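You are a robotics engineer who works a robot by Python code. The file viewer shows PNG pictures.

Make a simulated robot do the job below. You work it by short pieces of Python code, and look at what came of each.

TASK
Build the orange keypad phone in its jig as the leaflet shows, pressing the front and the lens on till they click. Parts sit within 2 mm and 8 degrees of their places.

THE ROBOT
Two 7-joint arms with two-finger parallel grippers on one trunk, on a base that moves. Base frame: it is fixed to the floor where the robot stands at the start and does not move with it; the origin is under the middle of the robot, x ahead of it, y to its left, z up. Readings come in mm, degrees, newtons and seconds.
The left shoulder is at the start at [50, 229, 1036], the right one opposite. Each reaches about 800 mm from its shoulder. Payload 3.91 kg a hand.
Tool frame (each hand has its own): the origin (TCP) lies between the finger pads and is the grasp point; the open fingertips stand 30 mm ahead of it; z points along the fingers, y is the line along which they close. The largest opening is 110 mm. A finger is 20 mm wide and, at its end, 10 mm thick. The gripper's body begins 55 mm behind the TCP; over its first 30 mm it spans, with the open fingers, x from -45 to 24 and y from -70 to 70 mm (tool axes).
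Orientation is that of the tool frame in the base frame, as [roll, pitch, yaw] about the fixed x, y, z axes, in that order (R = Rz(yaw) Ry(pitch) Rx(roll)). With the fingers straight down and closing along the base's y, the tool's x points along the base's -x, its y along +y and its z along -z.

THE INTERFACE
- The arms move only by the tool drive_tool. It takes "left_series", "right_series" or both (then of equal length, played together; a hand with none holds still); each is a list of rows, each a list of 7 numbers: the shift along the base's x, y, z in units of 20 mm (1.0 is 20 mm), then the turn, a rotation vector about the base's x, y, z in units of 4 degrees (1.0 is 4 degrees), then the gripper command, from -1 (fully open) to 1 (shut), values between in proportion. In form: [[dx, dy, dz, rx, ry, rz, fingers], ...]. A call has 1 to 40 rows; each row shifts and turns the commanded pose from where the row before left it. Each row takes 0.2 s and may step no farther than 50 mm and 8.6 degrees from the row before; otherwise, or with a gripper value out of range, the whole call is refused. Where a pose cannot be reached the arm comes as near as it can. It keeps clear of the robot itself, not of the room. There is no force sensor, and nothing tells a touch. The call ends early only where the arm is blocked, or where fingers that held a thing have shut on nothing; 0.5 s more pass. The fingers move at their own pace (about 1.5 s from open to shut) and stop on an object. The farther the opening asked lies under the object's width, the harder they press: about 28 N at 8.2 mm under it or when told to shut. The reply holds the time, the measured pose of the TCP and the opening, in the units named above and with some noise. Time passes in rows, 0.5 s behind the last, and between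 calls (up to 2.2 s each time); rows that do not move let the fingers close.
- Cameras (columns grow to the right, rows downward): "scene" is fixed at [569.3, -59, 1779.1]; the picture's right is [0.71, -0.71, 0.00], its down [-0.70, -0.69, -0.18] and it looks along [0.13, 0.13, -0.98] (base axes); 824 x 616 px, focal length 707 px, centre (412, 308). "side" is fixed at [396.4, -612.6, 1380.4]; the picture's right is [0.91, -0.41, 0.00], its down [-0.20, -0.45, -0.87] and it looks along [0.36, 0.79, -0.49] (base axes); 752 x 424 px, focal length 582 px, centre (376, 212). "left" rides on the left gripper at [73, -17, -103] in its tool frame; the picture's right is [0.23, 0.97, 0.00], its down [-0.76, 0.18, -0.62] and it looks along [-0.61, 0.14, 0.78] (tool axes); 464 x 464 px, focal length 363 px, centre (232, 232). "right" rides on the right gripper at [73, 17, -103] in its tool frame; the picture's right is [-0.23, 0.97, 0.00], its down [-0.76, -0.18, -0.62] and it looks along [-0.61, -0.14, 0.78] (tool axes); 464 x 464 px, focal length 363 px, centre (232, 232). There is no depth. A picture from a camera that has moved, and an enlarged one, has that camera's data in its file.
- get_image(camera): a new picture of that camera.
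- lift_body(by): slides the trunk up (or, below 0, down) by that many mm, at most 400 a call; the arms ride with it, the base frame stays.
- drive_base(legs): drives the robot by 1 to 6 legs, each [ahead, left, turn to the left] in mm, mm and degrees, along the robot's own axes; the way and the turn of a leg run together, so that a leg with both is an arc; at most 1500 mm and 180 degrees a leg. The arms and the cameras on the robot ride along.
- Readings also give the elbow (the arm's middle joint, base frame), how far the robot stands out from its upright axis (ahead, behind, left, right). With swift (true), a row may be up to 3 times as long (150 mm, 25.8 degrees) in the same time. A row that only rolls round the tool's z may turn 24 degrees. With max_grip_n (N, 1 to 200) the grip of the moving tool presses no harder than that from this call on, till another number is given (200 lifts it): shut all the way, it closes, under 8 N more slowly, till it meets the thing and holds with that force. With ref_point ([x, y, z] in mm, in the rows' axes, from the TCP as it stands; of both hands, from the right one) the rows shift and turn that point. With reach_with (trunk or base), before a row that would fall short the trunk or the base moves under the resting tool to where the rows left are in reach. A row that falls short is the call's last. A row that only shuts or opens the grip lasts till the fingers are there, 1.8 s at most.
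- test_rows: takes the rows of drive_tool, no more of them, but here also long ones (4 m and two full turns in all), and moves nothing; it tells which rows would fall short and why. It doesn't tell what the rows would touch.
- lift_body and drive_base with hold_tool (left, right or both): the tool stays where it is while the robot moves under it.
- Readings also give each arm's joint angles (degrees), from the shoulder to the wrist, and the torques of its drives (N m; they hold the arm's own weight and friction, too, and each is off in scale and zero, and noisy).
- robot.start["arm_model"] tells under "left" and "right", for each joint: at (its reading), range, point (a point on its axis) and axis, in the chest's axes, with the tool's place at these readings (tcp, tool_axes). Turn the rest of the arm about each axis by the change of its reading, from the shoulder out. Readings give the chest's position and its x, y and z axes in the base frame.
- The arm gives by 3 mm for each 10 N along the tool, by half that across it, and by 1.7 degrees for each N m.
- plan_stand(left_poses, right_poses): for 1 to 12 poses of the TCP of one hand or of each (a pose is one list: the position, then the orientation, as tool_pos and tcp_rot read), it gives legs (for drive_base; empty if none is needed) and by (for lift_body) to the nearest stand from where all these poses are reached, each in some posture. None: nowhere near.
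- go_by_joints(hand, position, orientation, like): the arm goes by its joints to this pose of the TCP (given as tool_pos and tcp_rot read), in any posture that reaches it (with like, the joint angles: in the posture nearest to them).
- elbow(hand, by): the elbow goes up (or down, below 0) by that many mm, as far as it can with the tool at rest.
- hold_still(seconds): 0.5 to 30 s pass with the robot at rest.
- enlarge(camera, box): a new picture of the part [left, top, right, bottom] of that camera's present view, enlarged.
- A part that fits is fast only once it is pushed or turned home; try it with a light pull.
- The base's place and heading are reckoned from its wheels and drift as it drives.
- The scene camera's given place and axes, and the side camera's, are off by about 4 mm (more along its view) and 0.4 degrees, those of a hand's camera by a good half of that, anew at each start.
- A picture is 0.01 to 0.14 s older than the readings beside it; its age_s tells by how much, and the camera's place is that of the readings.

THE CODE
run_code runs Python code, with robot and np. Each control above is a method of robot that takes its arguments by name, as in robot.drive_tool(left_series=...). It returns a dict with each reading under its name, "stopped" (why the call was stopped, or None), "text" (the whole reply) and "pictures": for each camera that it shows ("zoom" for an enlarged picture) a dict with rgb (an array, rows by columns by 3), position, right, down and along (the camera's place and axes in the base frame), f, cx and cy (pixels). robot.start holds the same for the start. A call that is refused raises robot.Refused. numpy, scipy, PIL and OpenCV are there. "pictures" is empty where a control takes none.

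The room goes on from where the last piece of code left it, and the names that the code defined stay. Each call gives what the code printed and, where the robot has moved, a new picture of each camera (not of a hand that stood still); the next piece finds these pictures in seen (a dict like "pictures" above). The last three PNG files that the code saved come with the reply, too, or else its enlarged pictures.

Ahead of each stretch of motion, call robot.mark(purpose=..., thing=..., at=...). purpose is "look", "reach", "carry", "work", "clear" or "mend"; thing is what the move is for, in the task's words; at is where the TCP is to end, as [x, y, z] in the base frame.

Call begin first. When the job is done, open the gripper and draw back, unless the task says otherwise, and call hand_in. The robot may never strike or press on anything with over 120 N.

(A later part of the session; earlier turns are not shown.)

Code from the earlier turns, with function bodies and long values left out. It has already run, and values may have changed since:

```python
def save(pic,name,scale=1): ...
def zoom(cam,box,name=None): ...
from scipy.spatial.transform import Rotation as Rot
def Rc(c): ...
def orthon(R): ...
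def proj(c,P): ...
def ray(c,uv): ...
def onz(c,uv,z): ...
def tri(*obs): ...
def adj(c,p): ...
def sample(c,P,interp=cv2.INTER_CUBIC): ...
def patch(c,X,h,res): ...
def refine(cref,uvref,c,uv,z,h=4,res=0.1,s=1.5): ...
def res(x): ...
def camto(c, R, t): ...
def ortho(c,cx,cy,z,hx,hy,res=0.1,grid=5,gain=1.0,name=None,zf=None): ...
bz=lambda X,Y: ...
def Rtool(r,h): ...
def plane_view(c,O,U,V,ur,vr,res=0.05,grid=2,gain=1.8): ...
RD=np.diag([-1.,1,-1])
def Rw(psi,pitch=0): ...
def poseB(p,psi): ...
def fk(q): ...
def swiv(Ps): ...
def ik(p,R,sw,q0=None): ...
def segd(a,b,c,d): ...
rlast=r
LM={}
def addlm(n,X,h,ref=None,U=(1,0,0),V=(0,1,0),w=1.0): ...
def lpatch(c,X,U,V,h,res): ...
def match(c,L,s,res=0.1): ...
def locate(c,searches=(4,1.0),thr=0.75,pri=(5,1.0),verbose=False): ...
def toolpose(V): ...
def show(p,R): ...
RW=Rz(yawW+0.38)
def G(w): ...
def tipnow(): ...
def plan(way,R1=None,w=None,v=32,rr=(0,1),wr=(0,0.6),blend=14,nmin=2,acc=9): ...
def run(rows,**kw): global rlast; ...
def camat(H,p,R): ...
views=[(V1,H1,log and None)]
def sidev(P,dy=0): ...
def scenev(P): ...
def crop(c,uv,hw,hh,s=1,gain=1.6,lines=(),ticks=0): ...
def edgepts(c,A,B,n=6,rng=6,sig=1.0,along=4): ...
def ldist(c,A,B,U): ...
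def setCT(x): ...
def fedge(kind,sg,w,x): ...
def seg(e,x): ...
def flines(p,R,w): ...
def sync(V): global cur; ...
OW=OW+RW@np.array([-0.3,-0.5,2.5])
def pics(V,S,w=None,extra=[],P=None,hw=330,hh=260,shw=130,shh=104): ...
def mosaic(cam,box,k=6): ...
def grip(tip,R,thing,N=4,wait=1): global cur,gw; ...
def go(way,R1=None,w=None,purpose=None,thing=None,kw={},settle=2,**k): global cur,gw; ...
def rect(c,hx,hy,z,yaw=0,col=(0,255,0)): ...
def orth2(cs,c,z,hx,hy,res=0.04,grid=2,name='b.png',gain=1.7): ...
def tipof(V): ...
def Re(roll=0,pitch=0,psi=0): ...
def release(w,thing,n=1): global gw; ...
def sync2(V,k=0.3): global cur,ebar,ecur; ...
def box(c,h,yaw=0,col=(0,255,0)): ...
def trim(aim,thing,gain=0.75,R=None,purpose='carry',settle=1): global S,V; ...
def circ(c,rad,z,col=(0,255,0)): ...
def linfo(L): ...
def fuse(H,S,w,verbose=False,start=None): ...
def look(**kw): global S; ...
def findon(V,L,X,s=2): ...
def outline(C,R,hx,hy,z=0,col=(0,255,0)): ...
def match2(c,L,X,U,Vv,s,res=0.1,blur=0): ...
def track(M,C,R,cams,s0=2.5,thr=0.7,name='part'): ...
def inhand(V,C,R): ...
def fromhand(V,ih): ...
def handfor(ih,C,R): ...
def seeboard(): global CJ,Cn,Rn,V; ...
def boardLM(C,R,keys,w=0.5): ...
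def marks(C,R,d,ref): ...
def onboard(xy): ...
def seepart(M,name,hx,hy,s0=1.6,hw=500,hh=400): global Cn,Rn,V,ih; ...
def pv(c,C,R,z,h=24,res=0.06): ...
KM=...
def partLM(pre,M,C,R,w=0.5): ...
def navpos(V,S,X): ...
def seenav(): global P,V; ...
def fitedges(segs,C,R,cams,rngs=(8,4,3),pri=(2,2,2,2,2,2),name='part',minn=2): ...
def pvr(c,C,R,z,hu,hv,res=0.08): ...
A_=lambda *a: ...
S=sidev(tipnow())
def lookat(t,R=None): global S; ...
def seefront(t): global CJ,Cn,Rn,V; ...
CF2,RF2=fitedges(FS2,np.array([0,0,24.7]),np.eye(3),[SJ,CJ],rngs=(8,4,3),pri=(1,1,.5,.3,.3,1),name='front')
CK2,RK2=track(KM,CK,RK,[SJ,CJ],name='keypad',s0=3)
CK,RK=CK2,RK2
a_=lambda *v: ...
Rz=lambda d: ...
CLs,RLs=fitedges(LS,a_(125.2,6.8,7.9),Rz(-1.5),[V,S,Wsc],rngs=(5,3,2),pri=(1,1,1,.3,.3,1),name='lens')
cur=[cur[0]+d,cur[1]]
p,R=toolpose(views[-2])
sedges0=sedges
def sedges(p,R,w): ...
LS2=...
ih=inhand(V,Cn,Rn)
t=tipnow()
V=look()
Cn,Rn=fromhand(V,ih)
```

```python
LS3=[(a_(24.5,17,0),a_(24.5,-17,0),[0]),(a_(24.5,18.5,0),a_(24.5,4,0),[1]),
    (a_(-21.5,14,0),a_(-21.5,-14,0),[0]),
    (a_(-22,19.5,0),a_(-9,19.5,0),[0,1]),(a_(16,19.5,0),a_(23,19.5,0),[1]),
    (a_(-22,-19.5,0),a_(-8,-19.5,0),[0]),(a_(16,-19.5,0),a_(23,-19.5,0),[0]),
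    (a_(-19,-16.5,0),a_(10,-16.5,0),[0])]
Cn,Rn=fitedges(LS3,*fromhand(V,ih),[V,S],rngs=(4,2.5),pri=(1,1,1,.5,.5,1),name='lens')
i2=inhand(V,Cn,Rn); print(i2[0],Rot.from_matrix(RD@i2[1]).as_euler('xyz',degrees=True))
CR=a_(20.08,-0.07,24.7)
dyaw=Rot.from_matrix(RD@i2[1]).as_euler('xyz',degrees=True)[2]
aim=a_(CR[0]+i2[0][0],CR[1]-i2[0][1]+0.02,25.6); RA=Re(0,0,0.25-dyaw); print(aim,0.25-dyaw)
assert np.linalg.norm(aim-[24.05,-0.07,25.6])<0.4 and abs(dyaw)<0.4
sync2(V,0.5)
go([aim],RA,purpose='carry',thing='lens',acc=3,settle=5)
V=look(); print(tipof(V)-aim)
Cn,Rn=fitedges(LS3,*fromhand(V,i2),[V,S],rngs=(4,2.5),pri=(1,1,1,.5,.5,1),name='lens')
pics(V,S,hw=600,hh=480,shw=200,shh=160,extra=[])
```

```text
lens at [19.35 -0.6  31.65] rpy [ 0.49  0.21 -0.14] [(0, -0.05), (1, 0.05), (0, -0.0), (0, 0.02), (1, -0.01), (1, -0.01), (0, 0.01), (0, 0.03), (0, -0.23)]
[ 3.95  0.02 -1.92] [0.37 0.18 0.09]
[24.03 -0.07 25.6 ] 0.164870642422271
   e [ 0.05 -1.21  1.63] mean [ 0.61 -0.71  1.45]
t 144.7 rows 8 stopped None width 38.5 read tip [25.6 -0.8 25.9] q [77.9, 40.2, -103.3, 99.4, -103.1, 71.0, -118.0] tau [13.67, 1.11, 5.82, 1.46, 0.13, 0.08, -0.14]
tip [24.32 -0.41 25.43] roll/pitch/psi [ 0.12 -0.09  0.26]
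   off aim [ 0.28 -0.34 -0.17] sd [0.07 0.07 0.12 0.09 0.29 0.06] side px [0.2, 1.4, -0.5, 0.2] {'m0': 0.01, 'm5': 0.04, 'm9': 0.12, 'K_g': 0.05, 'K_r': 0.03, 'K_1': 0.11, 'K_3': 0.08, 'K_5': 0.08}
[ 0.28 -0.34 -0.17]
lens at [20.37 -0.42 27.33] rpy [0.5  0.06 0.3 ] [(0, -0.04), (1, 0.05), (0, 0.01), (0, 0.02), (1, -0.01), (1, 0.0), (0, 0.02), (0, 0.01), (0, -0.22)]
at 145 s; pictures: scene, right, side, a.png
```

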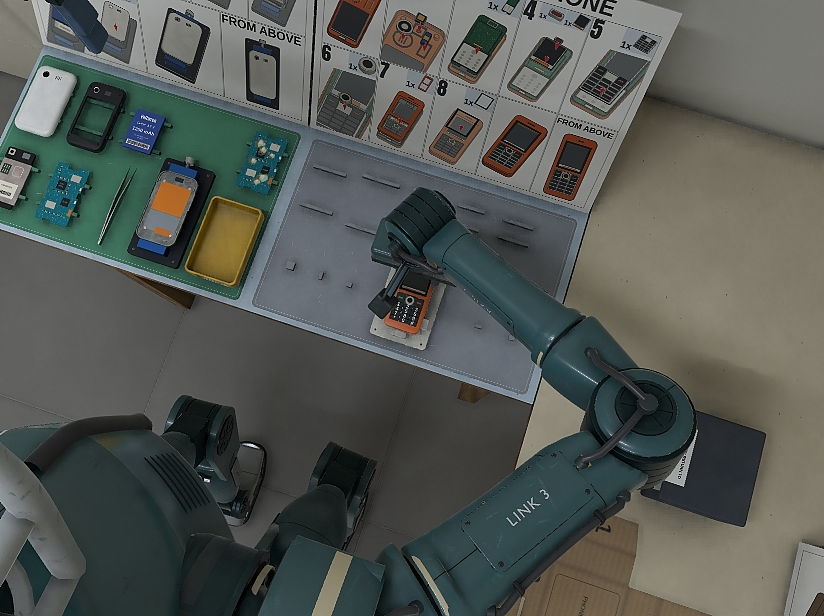

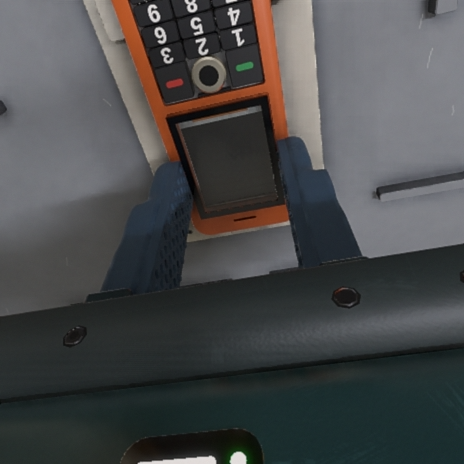

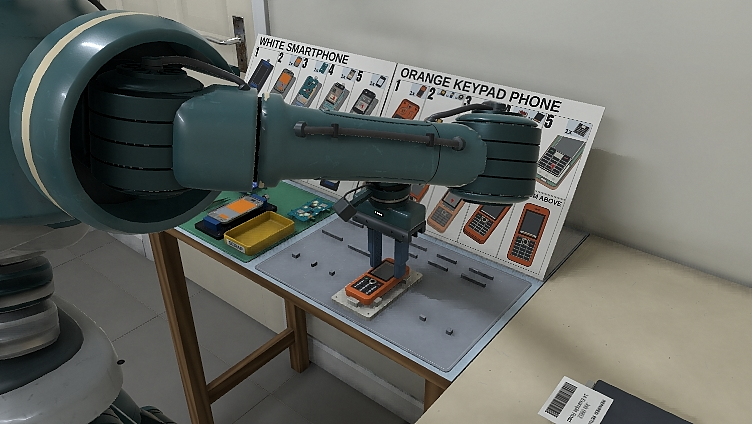

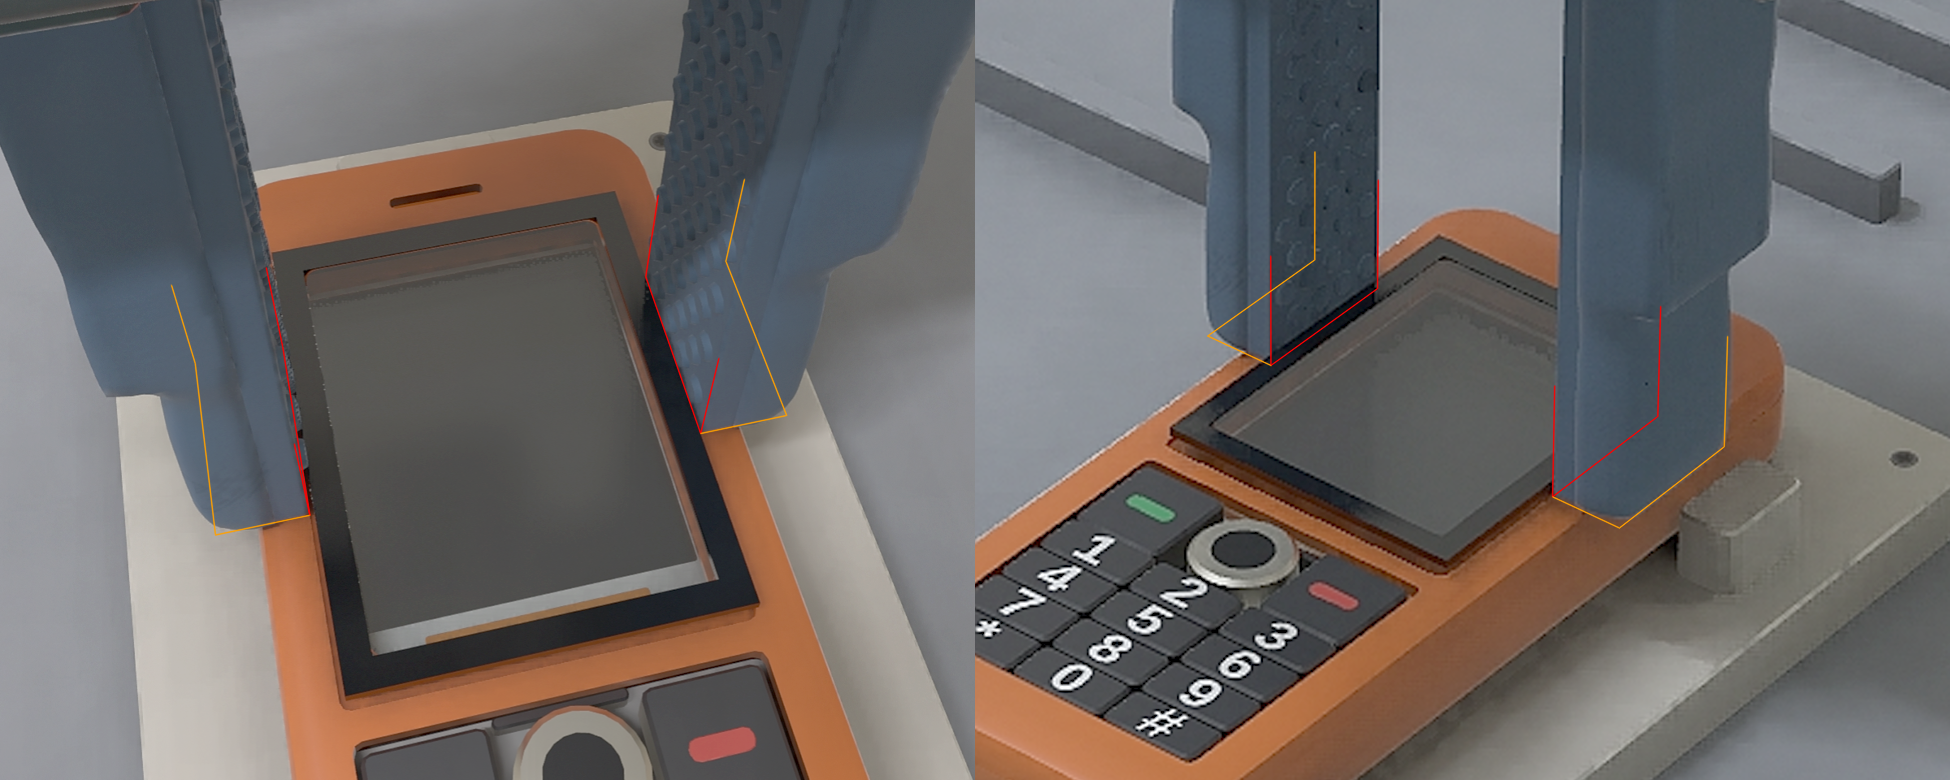

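```python
CJ=scenev((0,0,20)); track(KM,CK,RK,[S,CJ],name='keypad',s0=2)
def recess(V):
    out=[]
    for A,B,k in[((-4.72,15,24.7),(-4.72,-15,24.7),0),((-3,19.62,24.7),(10,19.68,24.7),1),((-7.6,15,24.7),(-7.6,-15,24.7),0)]:
        U=edgepts(V,a_(*A),a_(*B),n=7,rng=4,along=8)
        P=np.array([V['position']+ray(V,u)*(24.7-V['position'][2])/ray(V,u)[2] for u in U]); out.append(P[:,k].round(2))
    return out
print(recess(views[-2])); print(recess(V))
def corners(V,Cn,Rn):
    L=[outline(a_(Cn[0],Cn[1],24.7),Rz(Rot.from_matrix(Rn).as_euler('xyz',degrees=True)[2]),24.5,19.5)]
    save(np.hstack([crop(V,proj(V,a_(-4,y,24.7)),70,60,s=6,lines=L)[::-1,::-1] for y in(18,-18)]),'b.png')
corners(V,Cn,Rn)
```

```text
keypad at [-27.62  -0.22  25.27] rpy [0.07 0.03 0.29] n [8, 8] err 0.01 0.04
[array([-4.7 , -4.68, -4.68, -4.68, -4.66, -4.64, -4.64]), array([19.62, 19.61, 19.64, 19.63, 19.64, 19.63, 19.64]), array([-7.53, -7.53, -7.51, -7.51, -7.49, -7.49, -7.47])]
[array([-4.67, -4.66, -4.66, -4.65, -4.63, -4.63, -4.63]), array([19.58, 19.59, 19.6 , 19.61, 19.6 , 19.61, 19.6 ]), array([-7.51, -7.51, -7.49, -7.49, -7.47, -7.45, -7.45])]
at 145 s; pictures: b.png
```

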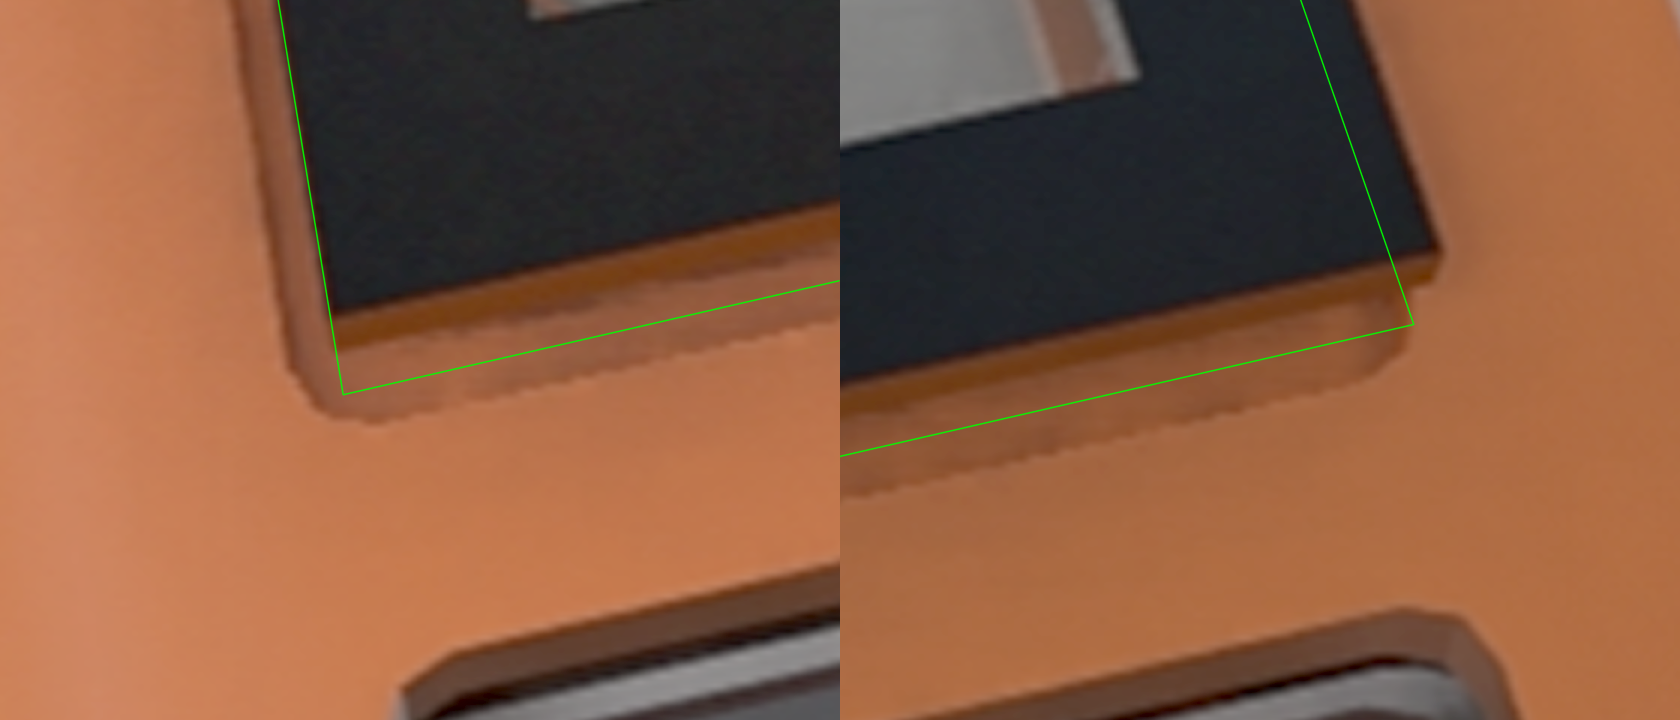

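```python
def refK():
    global CK,RK,CJ
    CJn=scenev((0,0,20)); C,R=track(KM,CK,RK,[S,CJn],name='keypad',s0=2)
    for k,L in KM.items(): LM['K_'+k]['X']=C+R@L['b']
    CK,RK=C,R; CJ=CJn
def lensoff():
    global Cn,Rn,V
    refK(); V=look()
    Cn,Rn=fitedges(LS3,*fromhand(V,i2),[V,S],rngs=(4,2.5),pri=(1,1,1,.5,.5,1),name='lens')
    d=CK-CK2; out=[]
    for A,B,k in[((-4.68,15,24.7),(-4.68,-15,24.7),0),((-3,19.62,24.7),(10,19.64,24.7),1)]:
        U=edgepts(V,a_(*A)+d*[1,1,0],a_(*B)+d*[1,1,0],n=7,rng=2.5,along=8)
        out.append(np.median([(V['position']+ray(V,u)*(24.7-V['position'][2])/ray(V,u)[2])[k] for u in U]))
    e=a_((Cn+Rn@[-24.5,0,0])[0]-out[0]-0.3,(Cn+Rn@[-16.5,19.5,0])[1]-out[1]+0.3,0)
    print('recess edges',np.round(out,2),'lens off',e.round(2)); corners(V,Cn,Rn); return e
e=lensoff()
assert np.abs(e).max()<0.6
d=-0.7*e+[0,0,0.3]
go([tipnow()+d],purpose='carry',thing='lens',acc=3,settle=4)
S=sidev(tipnow()); e=lensoff()
```

```text
keypad at [-27.62  -0.22  25.27] rpy [0.07 0.03 0.29] n [8, 8] err 0.01 0.04
tip [24.47 -0.42 25.4 ] roll/pitch/psi [0.09 0.06 0.25]
   off aim [ 0.44 -0.35 -0.2 ] sd [0.07 0.07 0.11 0.09 0.29 0.05] side px [0.1, 1.0, -0.9, -0.1] {'m0': 0.04, 'm5': 0.02, 'm9': 0.03, 'K_g': 0.02, 'K_r': 0.02, 'K_1': 0.04, 'K_3': 0.02, 'K_5': 0.02}
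lens at [20.51 -0.42 27.33] rpy [0.42 0.24 0.34] [(0, -0.05), (1, 0.05), (0, -0.0), (0, 0.02), (1, -0.01), (1, -0.01), (0, 0.02), (0, 0.02), (0, -0.21)]
recess edges [-4.48 19.59] lens off [ 0.19 -0.31  0.  ]
t 146.0 rows 6 stopped None width 38.5 read tip [25.6 -0.8 25.9] q [77.9, 40.2, -103.3, 99.4, -103.1, 71.0, -118.0] tau [13.98, 0.96, 5.86, 1.42, 0.08, 0.11, -0.12]
keypad at [-27.63  -0.21  25.26] rpy [0.12 0.06 0.32] n [8, 8] err 0.01 0.07
tip [24.46 -0.45 25.46] roll/pitch/psi [0.13 0.   0.25]
   off aim [ 0.56 -0.59 -0.44] sd [0.07 0.07 0.11 0.09 0.29 0.05] side px [0.2, 1.0, -0.9, 0.6] {'m0': 0.05, 'm5': 0.02, 'm9': 0.03, 'K_g': 0.04, 'K_r': 0.02, 'K_1': 0.06, 'K_3': 0.04, 'K_5': 0.04}
lens at [20.52 -0.45 27.35] rpy [0.41 0.19 0.32] [(0, -0.06), (1, 0.06), (0, 0.0), (0, 0.02), (1, -0.01), (1, -0.01), (0, 0.02), (0, 0.02), (0, -0.23)]
recess edges [-4.47 19.57] lens off [ 0.18 -0.31  0.  ]
at 146 s; pictures: scene, side, b.png
```

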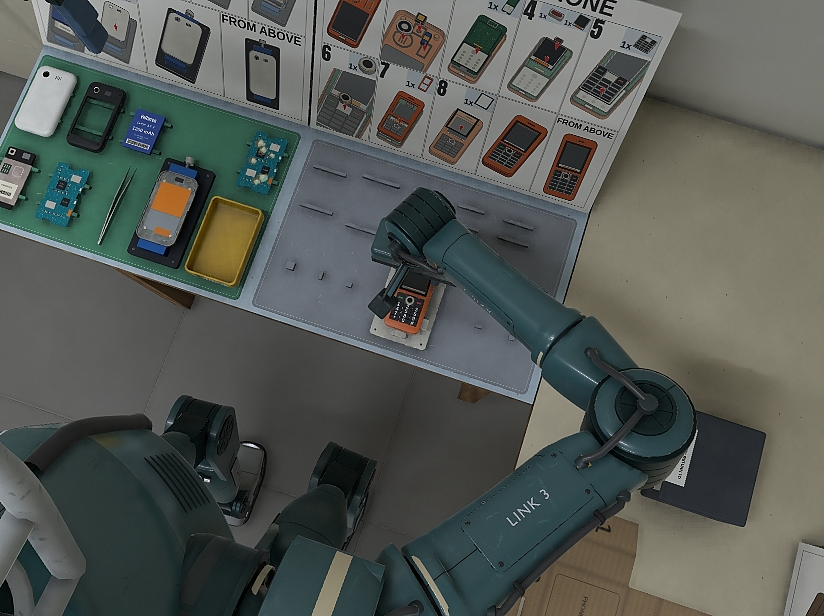

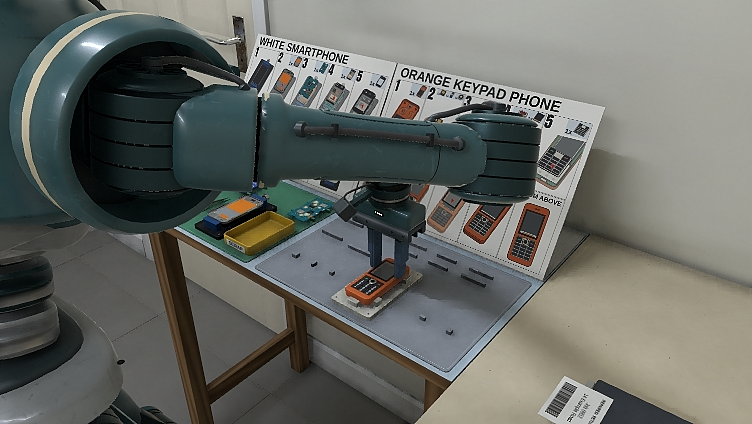

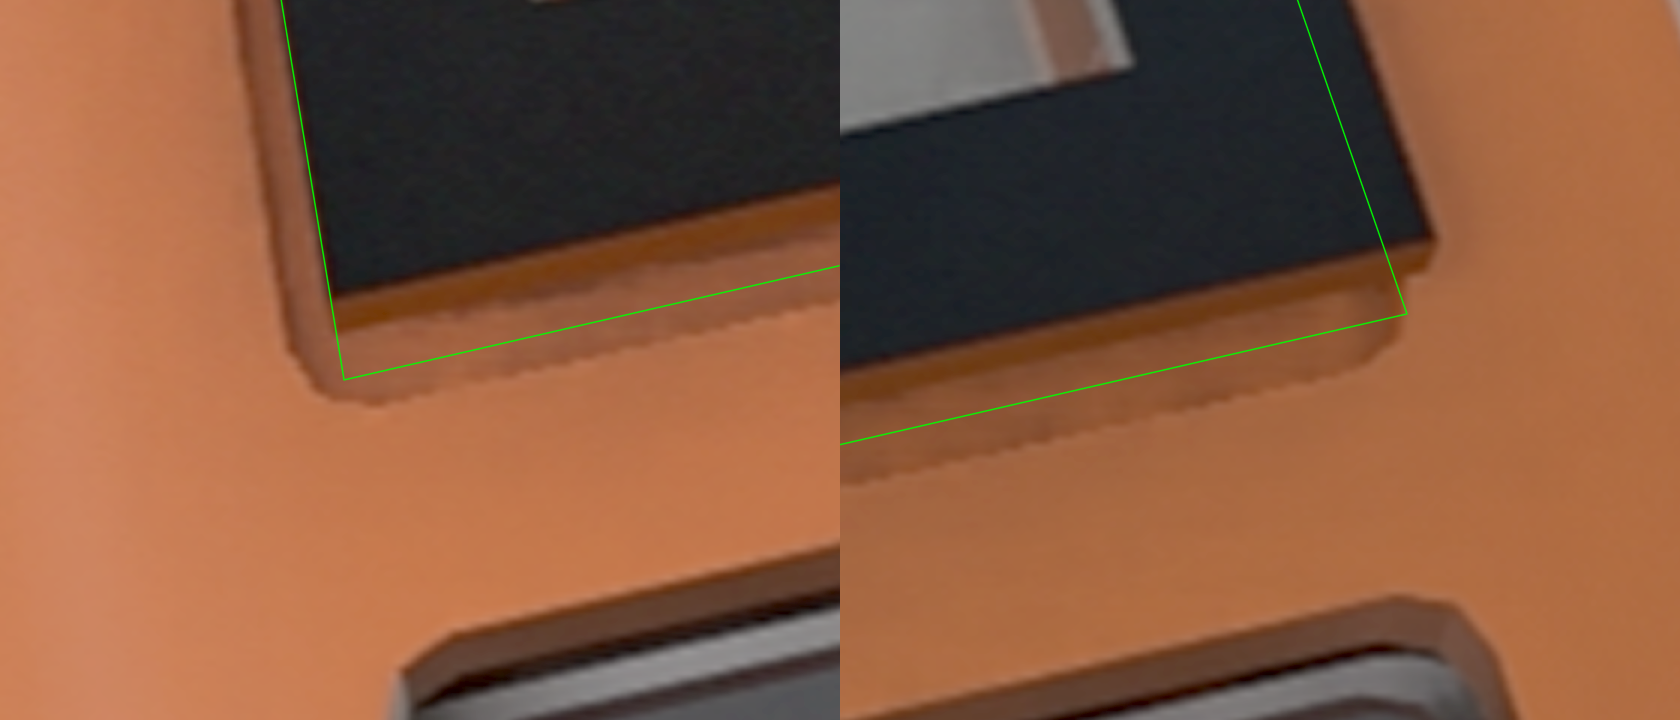

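```python
go([tipnow()+[-0.08,0.22,0.3]],purpose='carry',thing='lens',acc=3,settle=3)
S=sidev(tipnow()); e=lensoff()
```

```text
t 147.1 rows 5 stopped None width 38.5 read tip [25.8 -0.7 26.3] q [77.9, 40.1, -103.3, 99.4, -103.1, 71.0, -117.8] tau [13.84, 1.03, 5.77, 1.54, 0.08, 0.11, -0.11]
keypad at [-27.75  -0.05  25.27] rpy [0.09 0.06 0.38] n [8, 8] err 0.01 0.08
tip [24.1   0.53 25.45] roll/pitch/psi [0.11 0.06 0.26]
   off aim [ 0.28  0.16 -0.75] sd [0.07 0.07 0.11 0.09 0.29 0.05] side px [0.2, 1.0, -1.0, 0.1] {'m0': 0.03, 'm5': 0.03, 'm9': 0.03, 'K_g': 0.02, 'K_r': 0.02, 'K_1': 0.04, 'K_3': 0.02, 'K_5': 0.02}
lens at [20.08  0.47 27.51] rpy [0.15 0.25 0.28] [(0, -0.02), (1, 0.05), (0, -0.02), (0, -0.02), (1, 0.02), (1, -0.03), (0, 0.08), (0, 0.17), (0, -0.12)]
numpy/_core/fromnumeric.py:3860: RuntimeWarning: Mean of empty slice.
  return _methods._mean(a, axis=axis, dtype=dtype,
numpy/_core/_methods.py:144: RuntimeWarning: invalid value encountered in scalar divide
  ret = ret.dtype.type(ret / rcount)
recess edges [-4.58   nan] lens off [-0.14   nan  0.  ]
at 147 s; pictures: scene, side, b.png
```

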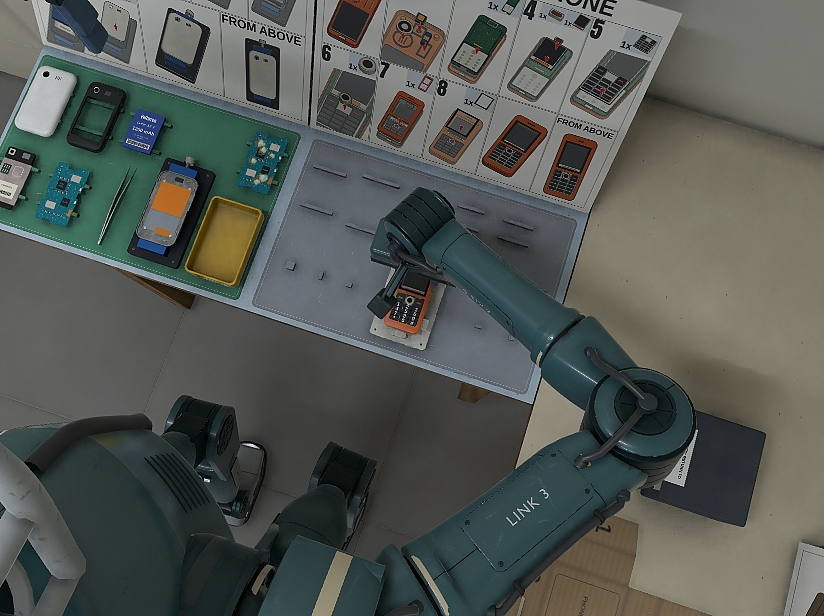

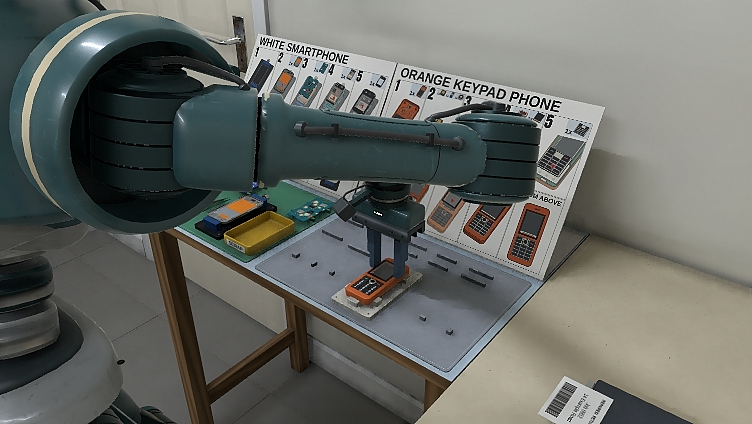

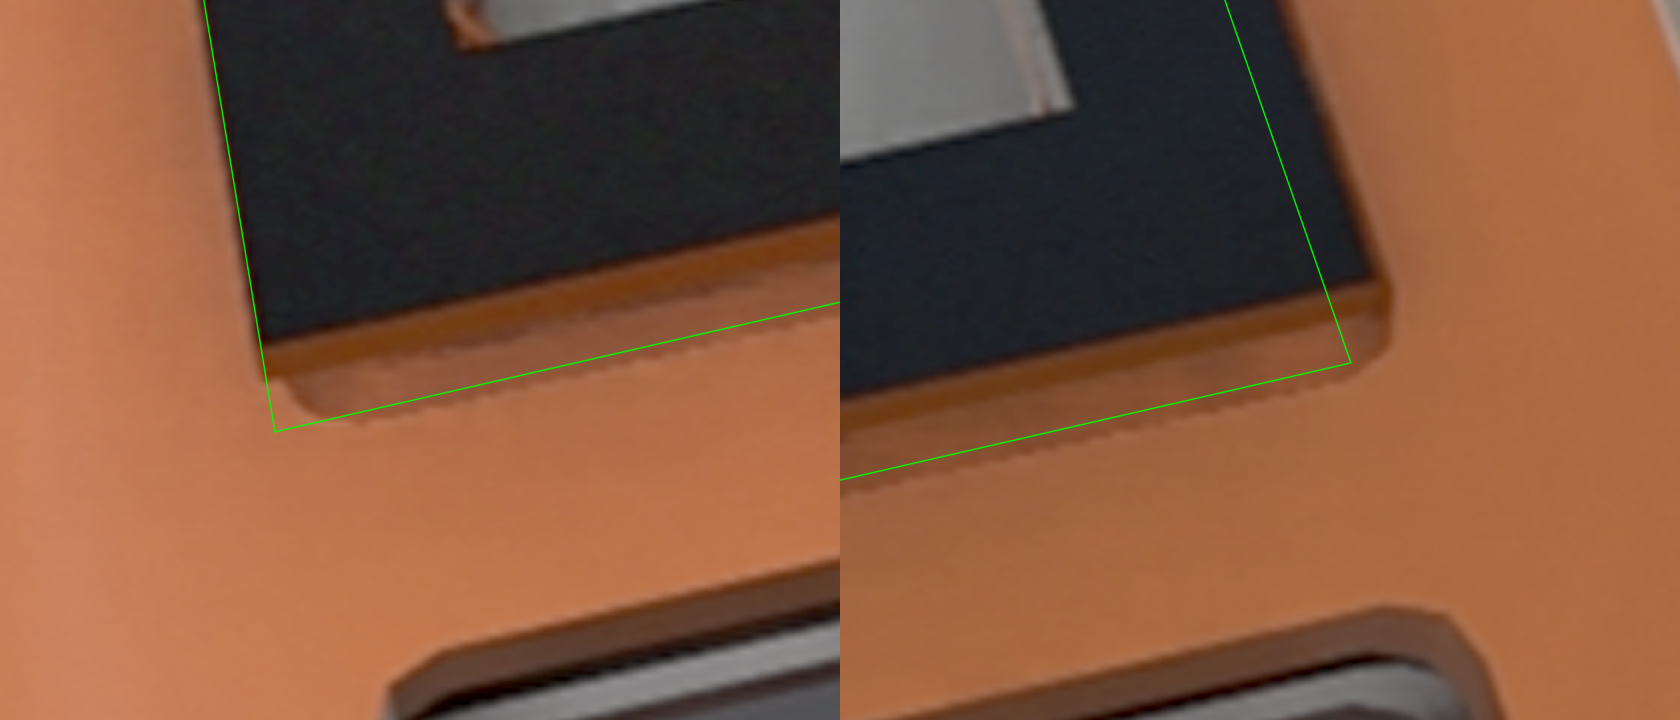

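```python
S=sidev(tipnow()); e=lensoff()
r=robot.get_image(camera='side'); print({k:v for k,v in r.items() if k not in('pictures','text')}.keys())
```

```text
keypad at [-27.75  -0.06  25.27] rpy [0.09 0.06 0.38] n [8, 8] err 0.01 0.08
tip [24.1   0.51 25.45] roll/pitch/psi [0.12 0.05 0.25]
   off aim [ 0.28  0.15 -0.75] sd [0.07 0.07 0.11 0.09 0.29 0.05] side px [0.2, 1.0, -1.0, 0.1] {'m0': 0.03, 'm5': 0.03, 'm9': 0.04, 'K_g': 0.02, 'K_r': 0.03, 'K_1': 0.04, 'K_3': 0.02, 'K_5': 0.02}
lens at [20.09  0.46 27.5 ] rpy [0.18 0.25 0.28] [(0, -0.04), (1, 0.05), (0, -0.01), (0, -0.02), (1, 0.02), (1, -0.03), (0, 0.08), (0, 0.19), (0, -0.11)]
recess edges [-4.58   nan] lens off [-0.13   nan  0.  ]
dict_keys(['stopped', 'taken'])
at 147 s; pictures: b.png
```

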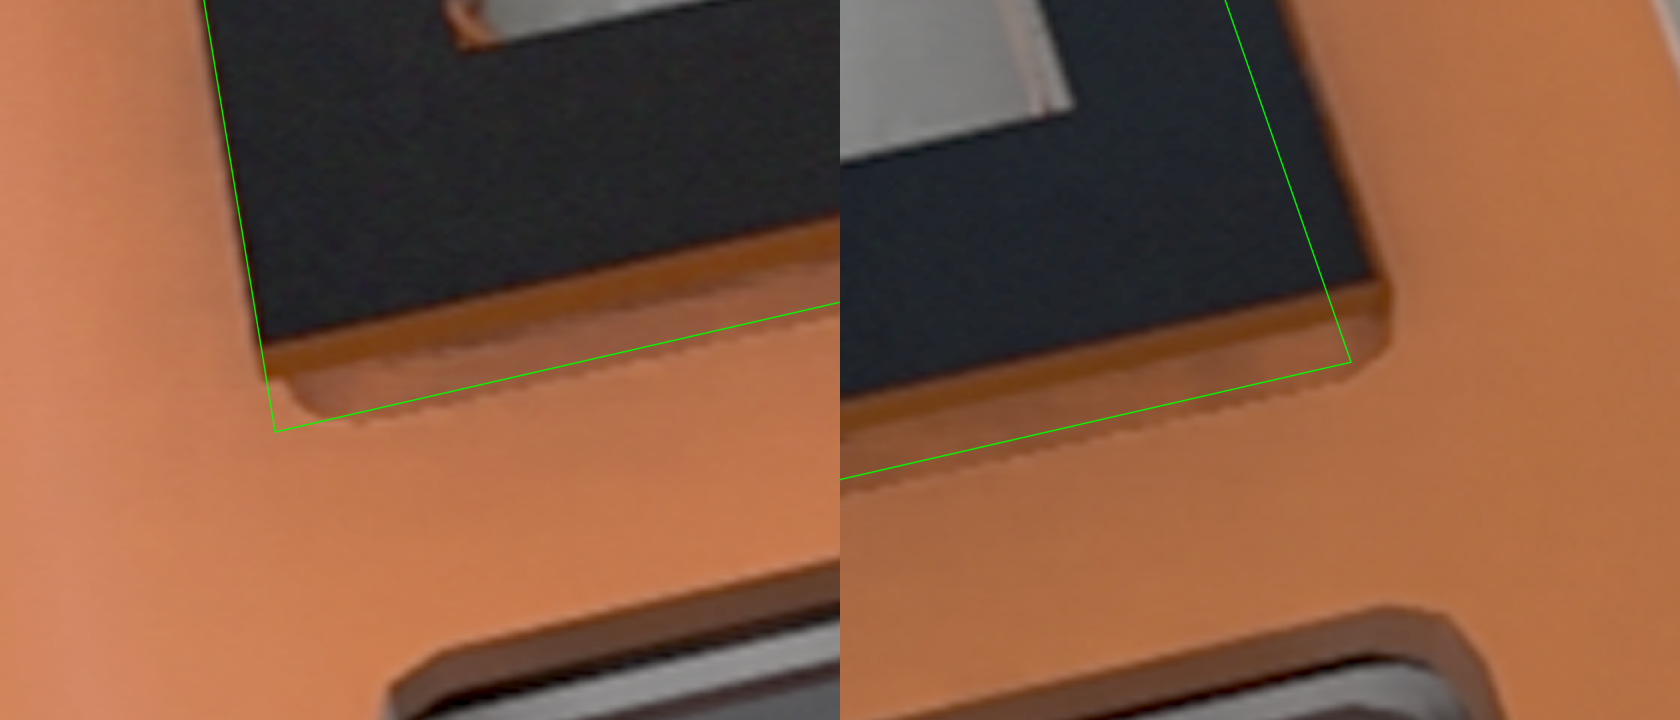

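```python
def lensoff():
    global Cn,Rn,V,S
    S=sidev(tipnow()); refK(); V=look()
    Cn,Rn=fromhand(V,i2)
    yk=np.radians(Rot.from_matrix(RK).as_euler('xyz',degrees=True)[2])
    e=a_((Cn+Rn@[-24.5,0,0])[0]-(CK[0]+23.15)-0.3,(Cn+Rn@[-16.5,19.5,0])[1]-(CK[1]+31*yk+19.62)+0.3,0)
    print('lens',Cn.round(2),'off',e.round(2)); corners(V,Cn,Rn); return e
go([tipnow()+[0.08,-0.28,0.15]],purpose='carry',thing='lens',acc=3,settle=2)
e=lensoff()
```

```text
t 148.0 rows 4 stopped None width 38.5 read tip [24.9 -0.5 26.5] q [77.9, 40.2, -103.3, 99.4, -103.0, 71.0, -118.0] tau [14.02, 1.25, 5.78, 1.24, 0.05, 0.15, -0.1]
keypad at [-27.65  -0.13  25.26] rpy [0.06 0.07 0.29] n [8, 8] err 0.01 0.06
tip [24.43 -0.4  25.44] roll/pitch/psi [0.13 0.05 0.25]
   off aim [ 0.53 -0.49 -0.91] sd [0.07 0.07 0.11 0.09 0.29 0.05] side px [0.2, 0.9, -1.1, 0.1] {'m0': 0.05, 'm5': 0.02, 'm9': 0.04, 'K_g': 0.02, 'K_r': 0.03, 'K_1': 0.04, 'K_3': 0.02, 'K_5': 0.02}
lens [20.48 -0.4  27.36] off [ 0.19 -0.34  0.  ]
at 148 s; pictures: scene, side, b.png
```

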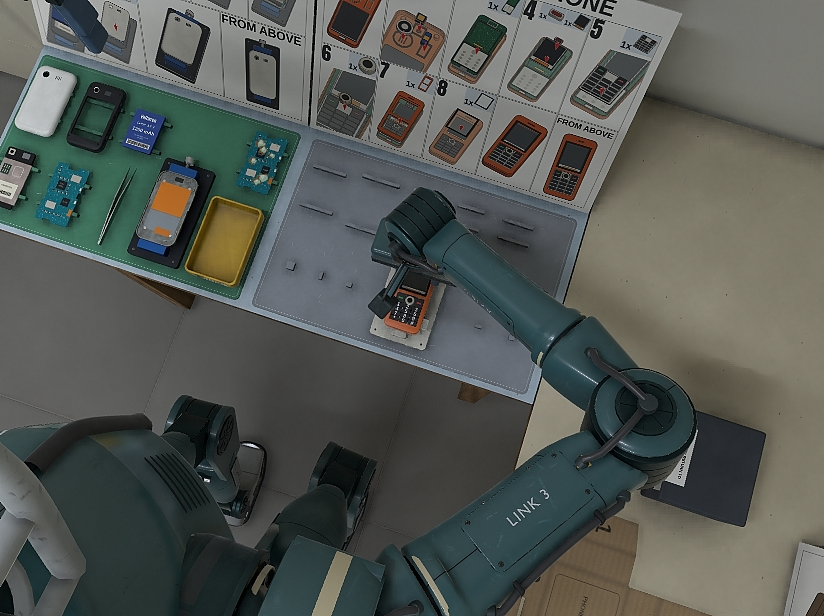

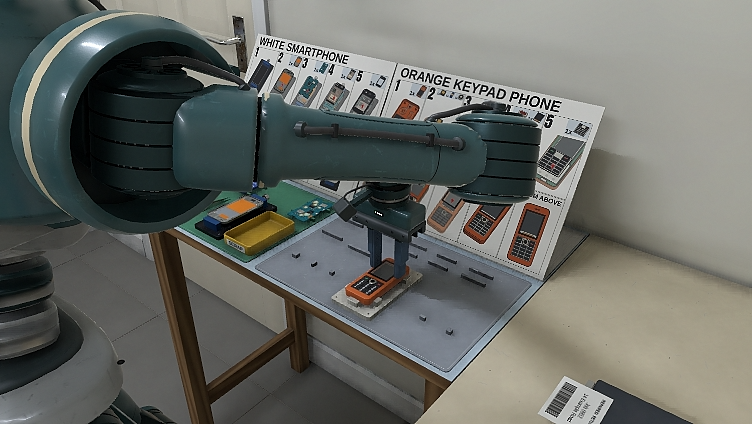

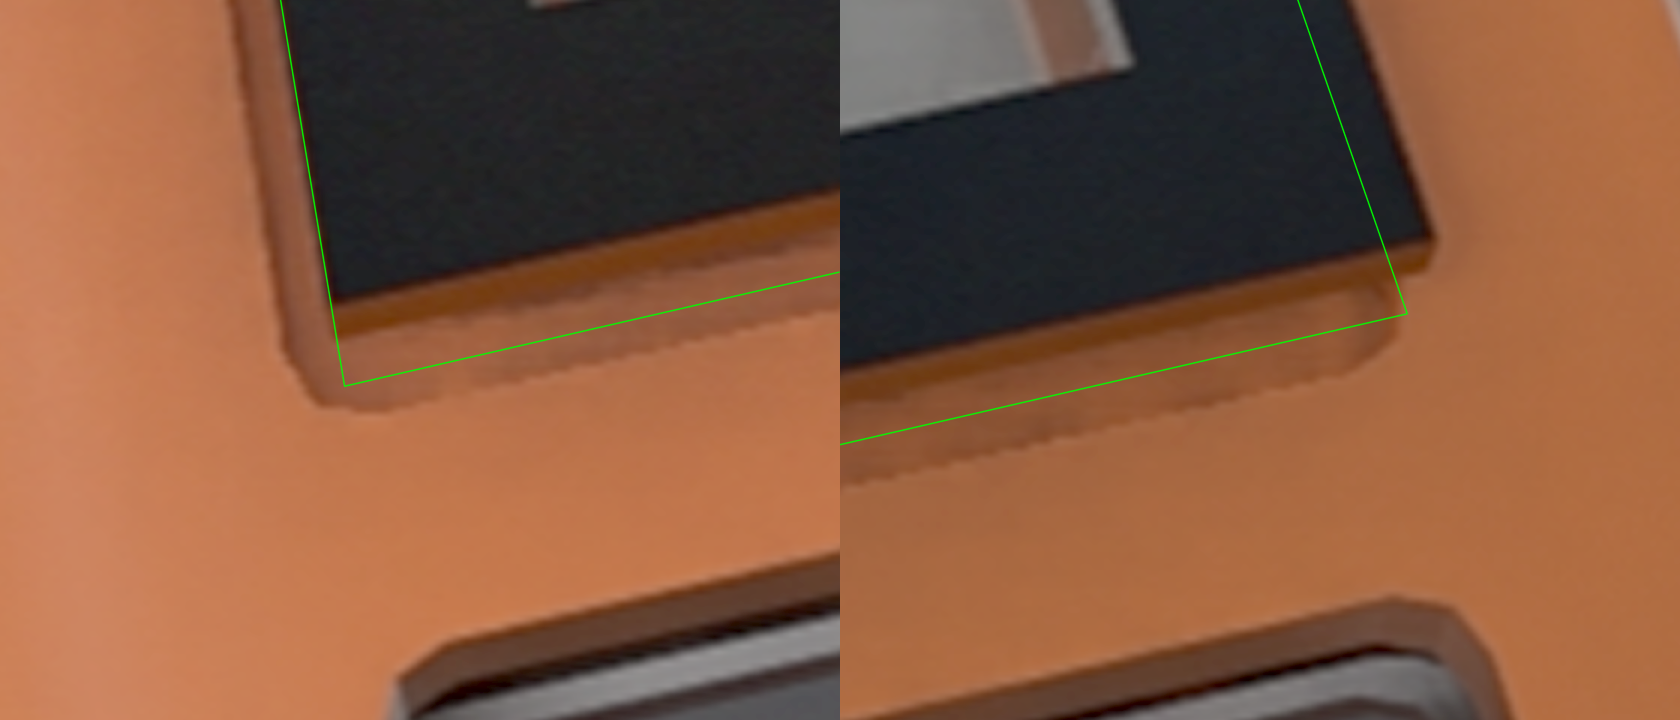

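```python
am=robot.start['arm_model']['right']; print(am if not isinstance(am,dict) else {k:(v if k!='joints' else v[0]) for k,v in am.items()}); print([k for k in rlast if 'chest' in k.lower()])
```

```text
{'at': [118.42, 35.31, -80.51, 97.79, -61.77, 111.09, -110.16], 'range': [[-66.0, 170.0], [-23.0, 147.0], [-147.0, 147.0], [2.0, 144.0], [-164.0, 164.0], [-115.0, 115.0], [-172.0, 172.0]], 'point': [[50.0, -164.6, 0.0], [50.0, -229.0, 0.0], [116.7, -282.8, 36.1], [280.9, -392.1, 128.7], [327.2, -317.3, 172.1], [392.8, -138.6, 245.5], [392.8, -138.6, 190.5]], 'axis': [[0.0, -1.0, 0.0], [0.476, 0.0, -0.8794], [0.7177, -0.578, 0.3884], [-0.5533, -0.1345, 0.8221], [0.3217, 0.8758, 0.3598], [-0.9387, 0.3448, 0.0001], [0.0, 0.0001, -1.0]], 'slides': [False, False, False, False, False, False, False], 'tcp': [392.8, -138.6, 55.5], 'tool_axes': [[-1.0, 0.0001, 0.0], [0.0001, 1.0, 0.0001], [0.0, 0.0001, -1.0]]}
['chest position', 'chest axes']
at 148 s; pictures: none, as the robot has not moved
```

```python
def fk(q):
    Rr=np.eye(3); t=np.zeros(3)
    for a,p,q0,qi in zip(am['axis'],am['point'],am['at'],q):
        a=np.array(a)/np.linalg.norm(a); p=np.array(p); Rj=Rot.from_rotvec(a*np.radians(qi-q0)).as_matrix()
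        t=t+Rr@(p-Rj@p); Rr=Rr@Rj
    Rc=np.array(rlast['chest axes']).T; pc=np.array(rlast['chest position'])
    Rt=RW.T@Rc@Rr@np.array(am['tool_axes']).T; P=RW.T@(pc+Rc@(Rr@np.array(am['tcp'])+t)-OW)
    return P+Rt@[0,0,30],Rt
q=np.array(rlast['right_joint angles']); P0,R0=fk(q); print(P0)
for j in range(7):
    P,R=fk(q+0.088*np.eye(7)[j]); print(j+1,(P-P0).round(2),np.degrees(Rot.from_matrix(R@R0.T).as_rotvec()).round(3))
```

```text
[25.31 -0.34 26.52]
1 [0.58 0.   0.6 ] [ 0.   -0.09 -0.  ]
2 [ 0.09 -0.71 -0.02] [-0.02 -0.   -0.09]
3 [0.39 0.34 0.45] [ 0.07 -0.06 -0.01]
4 [-0.43  0.38  0.09] [0.03 0.02 0.08]
5 [-0.28  0.15  0.  ] [ 0.04  0.07 -0.03]
6 [-0.16 -0.3   0.  ] [-0.08  0.04  0.  ]
7 [-0. -0.  0.] [-0.    0.   -0.09]
at 148 s; pictures: none, as the robot has not moved
```

```python
P,R=fk(q+0.08*(np.eye(7)[4]-np.eye(7)[5]))
go([tipnow()+P-P0],R@R0.T@cur[1],purpose='carry',thing='lens',acc=3,settle=2)
e=lensoff()
```

```text
t 148.9 rows 4 stopped None width 38.5 read tip [24.9 -0.5 26.5] q [77.9, 40.2, -103.3, 99.4, -103.0, 71.0, -118.0] tau [13.75, 0.74, 6.03, 1.51, 0.04, 0.15, -0.12]
keypad at [-27.64  -0.15  25.26] rpy [0.08 0.04 0.28] n [8, 8] err 0.01 0.09
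tip [24.42 -0.45 25.47] roll/pitch/psi [0.14 0.05 0.24]
   off aim [ 0.63 -0.94 -0.88] sd [0.07 0.07 0.11 0.09 0.29 0.05] side px [0.3, 0.9, -1.0, 0.3] {'m0': 0.04, 'm5': 0.01, 'm9': 0.05, 'K_g': 0.03, 'K_r': 0.02, 'K_1': 0.05, 'K_3': 0.03, 'K_5': 0.03}
lens [20.47 -0.45 27.39] off [ 0.15 -0.37  0.  ]
at 149 s; pictures: scene, side, b.png
```

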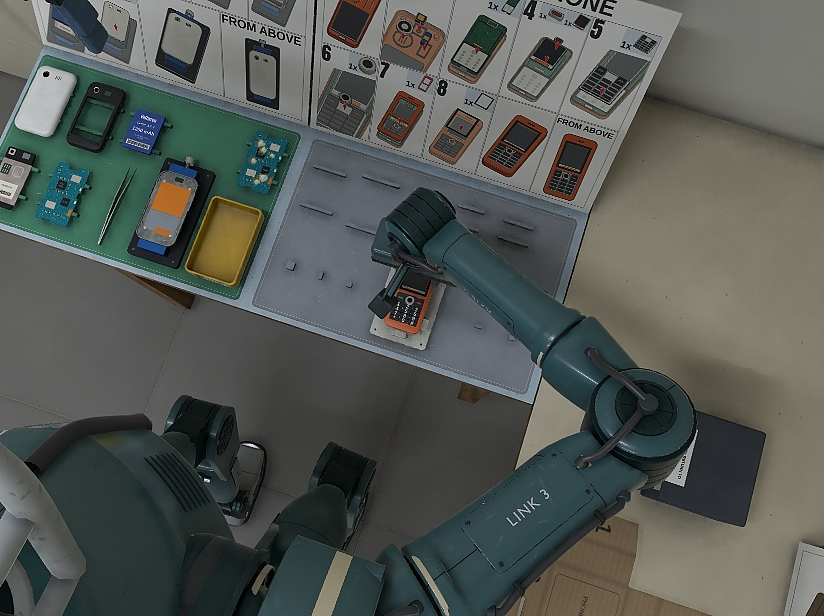

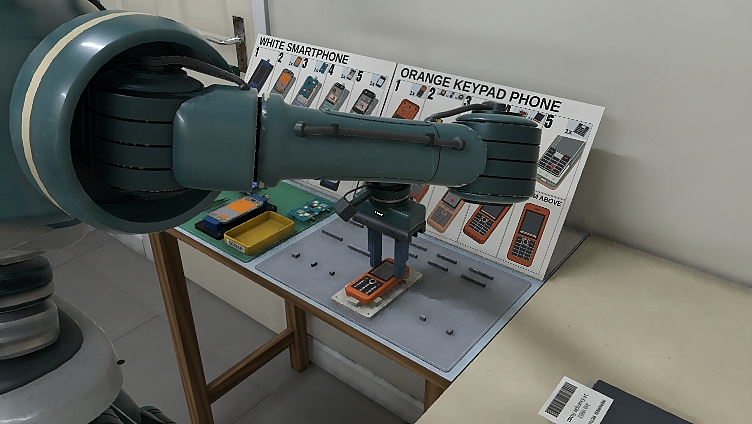

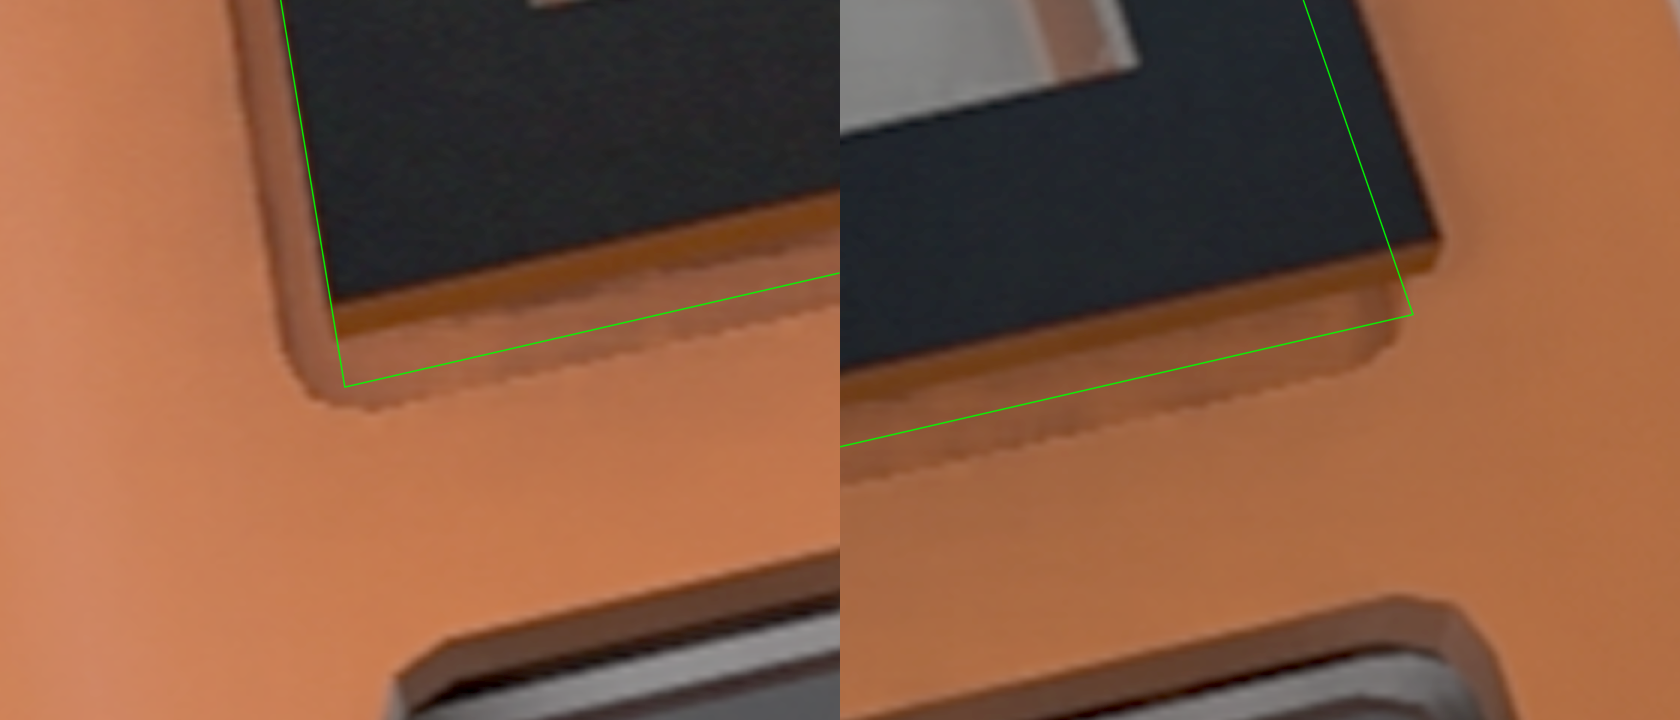

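```python
P,R=fk(q+0.05*np.eye(7)[4]-0.08*np.eye(7)[5])
go([tipnow()+P-P0],R@R0.T@cur[1],purpose='carry',thing='lens',acc=3,settle=1)
e=lensoff()
```

```text
t 149.6 rows 3 stopped None width 38.5 read tip [25.3 -0.  26.9] q [77.9, 40.0, -103.2, 99.2, -103.0, 71.0, -118.0] tau [14.27, 0.75, 6.36, 1.29, -0.02, 0.01, -0.09]
keypad at [-27.47   0.23  25.26] rpy [0.04 0.07 0.28] n [8, 8] err 0.01 0.06
tip [24.92  0.65 25.48] roll/pitch/psi [0.09 0.06 0.23]
   off aim [ 1.15 -0.21 -0.87] sd [0.07 0.07 0.11 0.09 0.29 0.05] side px [0.1, 0.9, -0.9, -0.2] {'m0': 0.03, 'm5': 0.03, 'm9': 0.04, 'K_g': 0.02, 'K_r': 0.02, 'K_1': 0.04, 'K_3': 0.02, 'K_5': 0.02}
lens [20.97  0.64 27.41] off [0.49 0.34 0.  ]
at 150 s; pictures: scene, side, b.png
```

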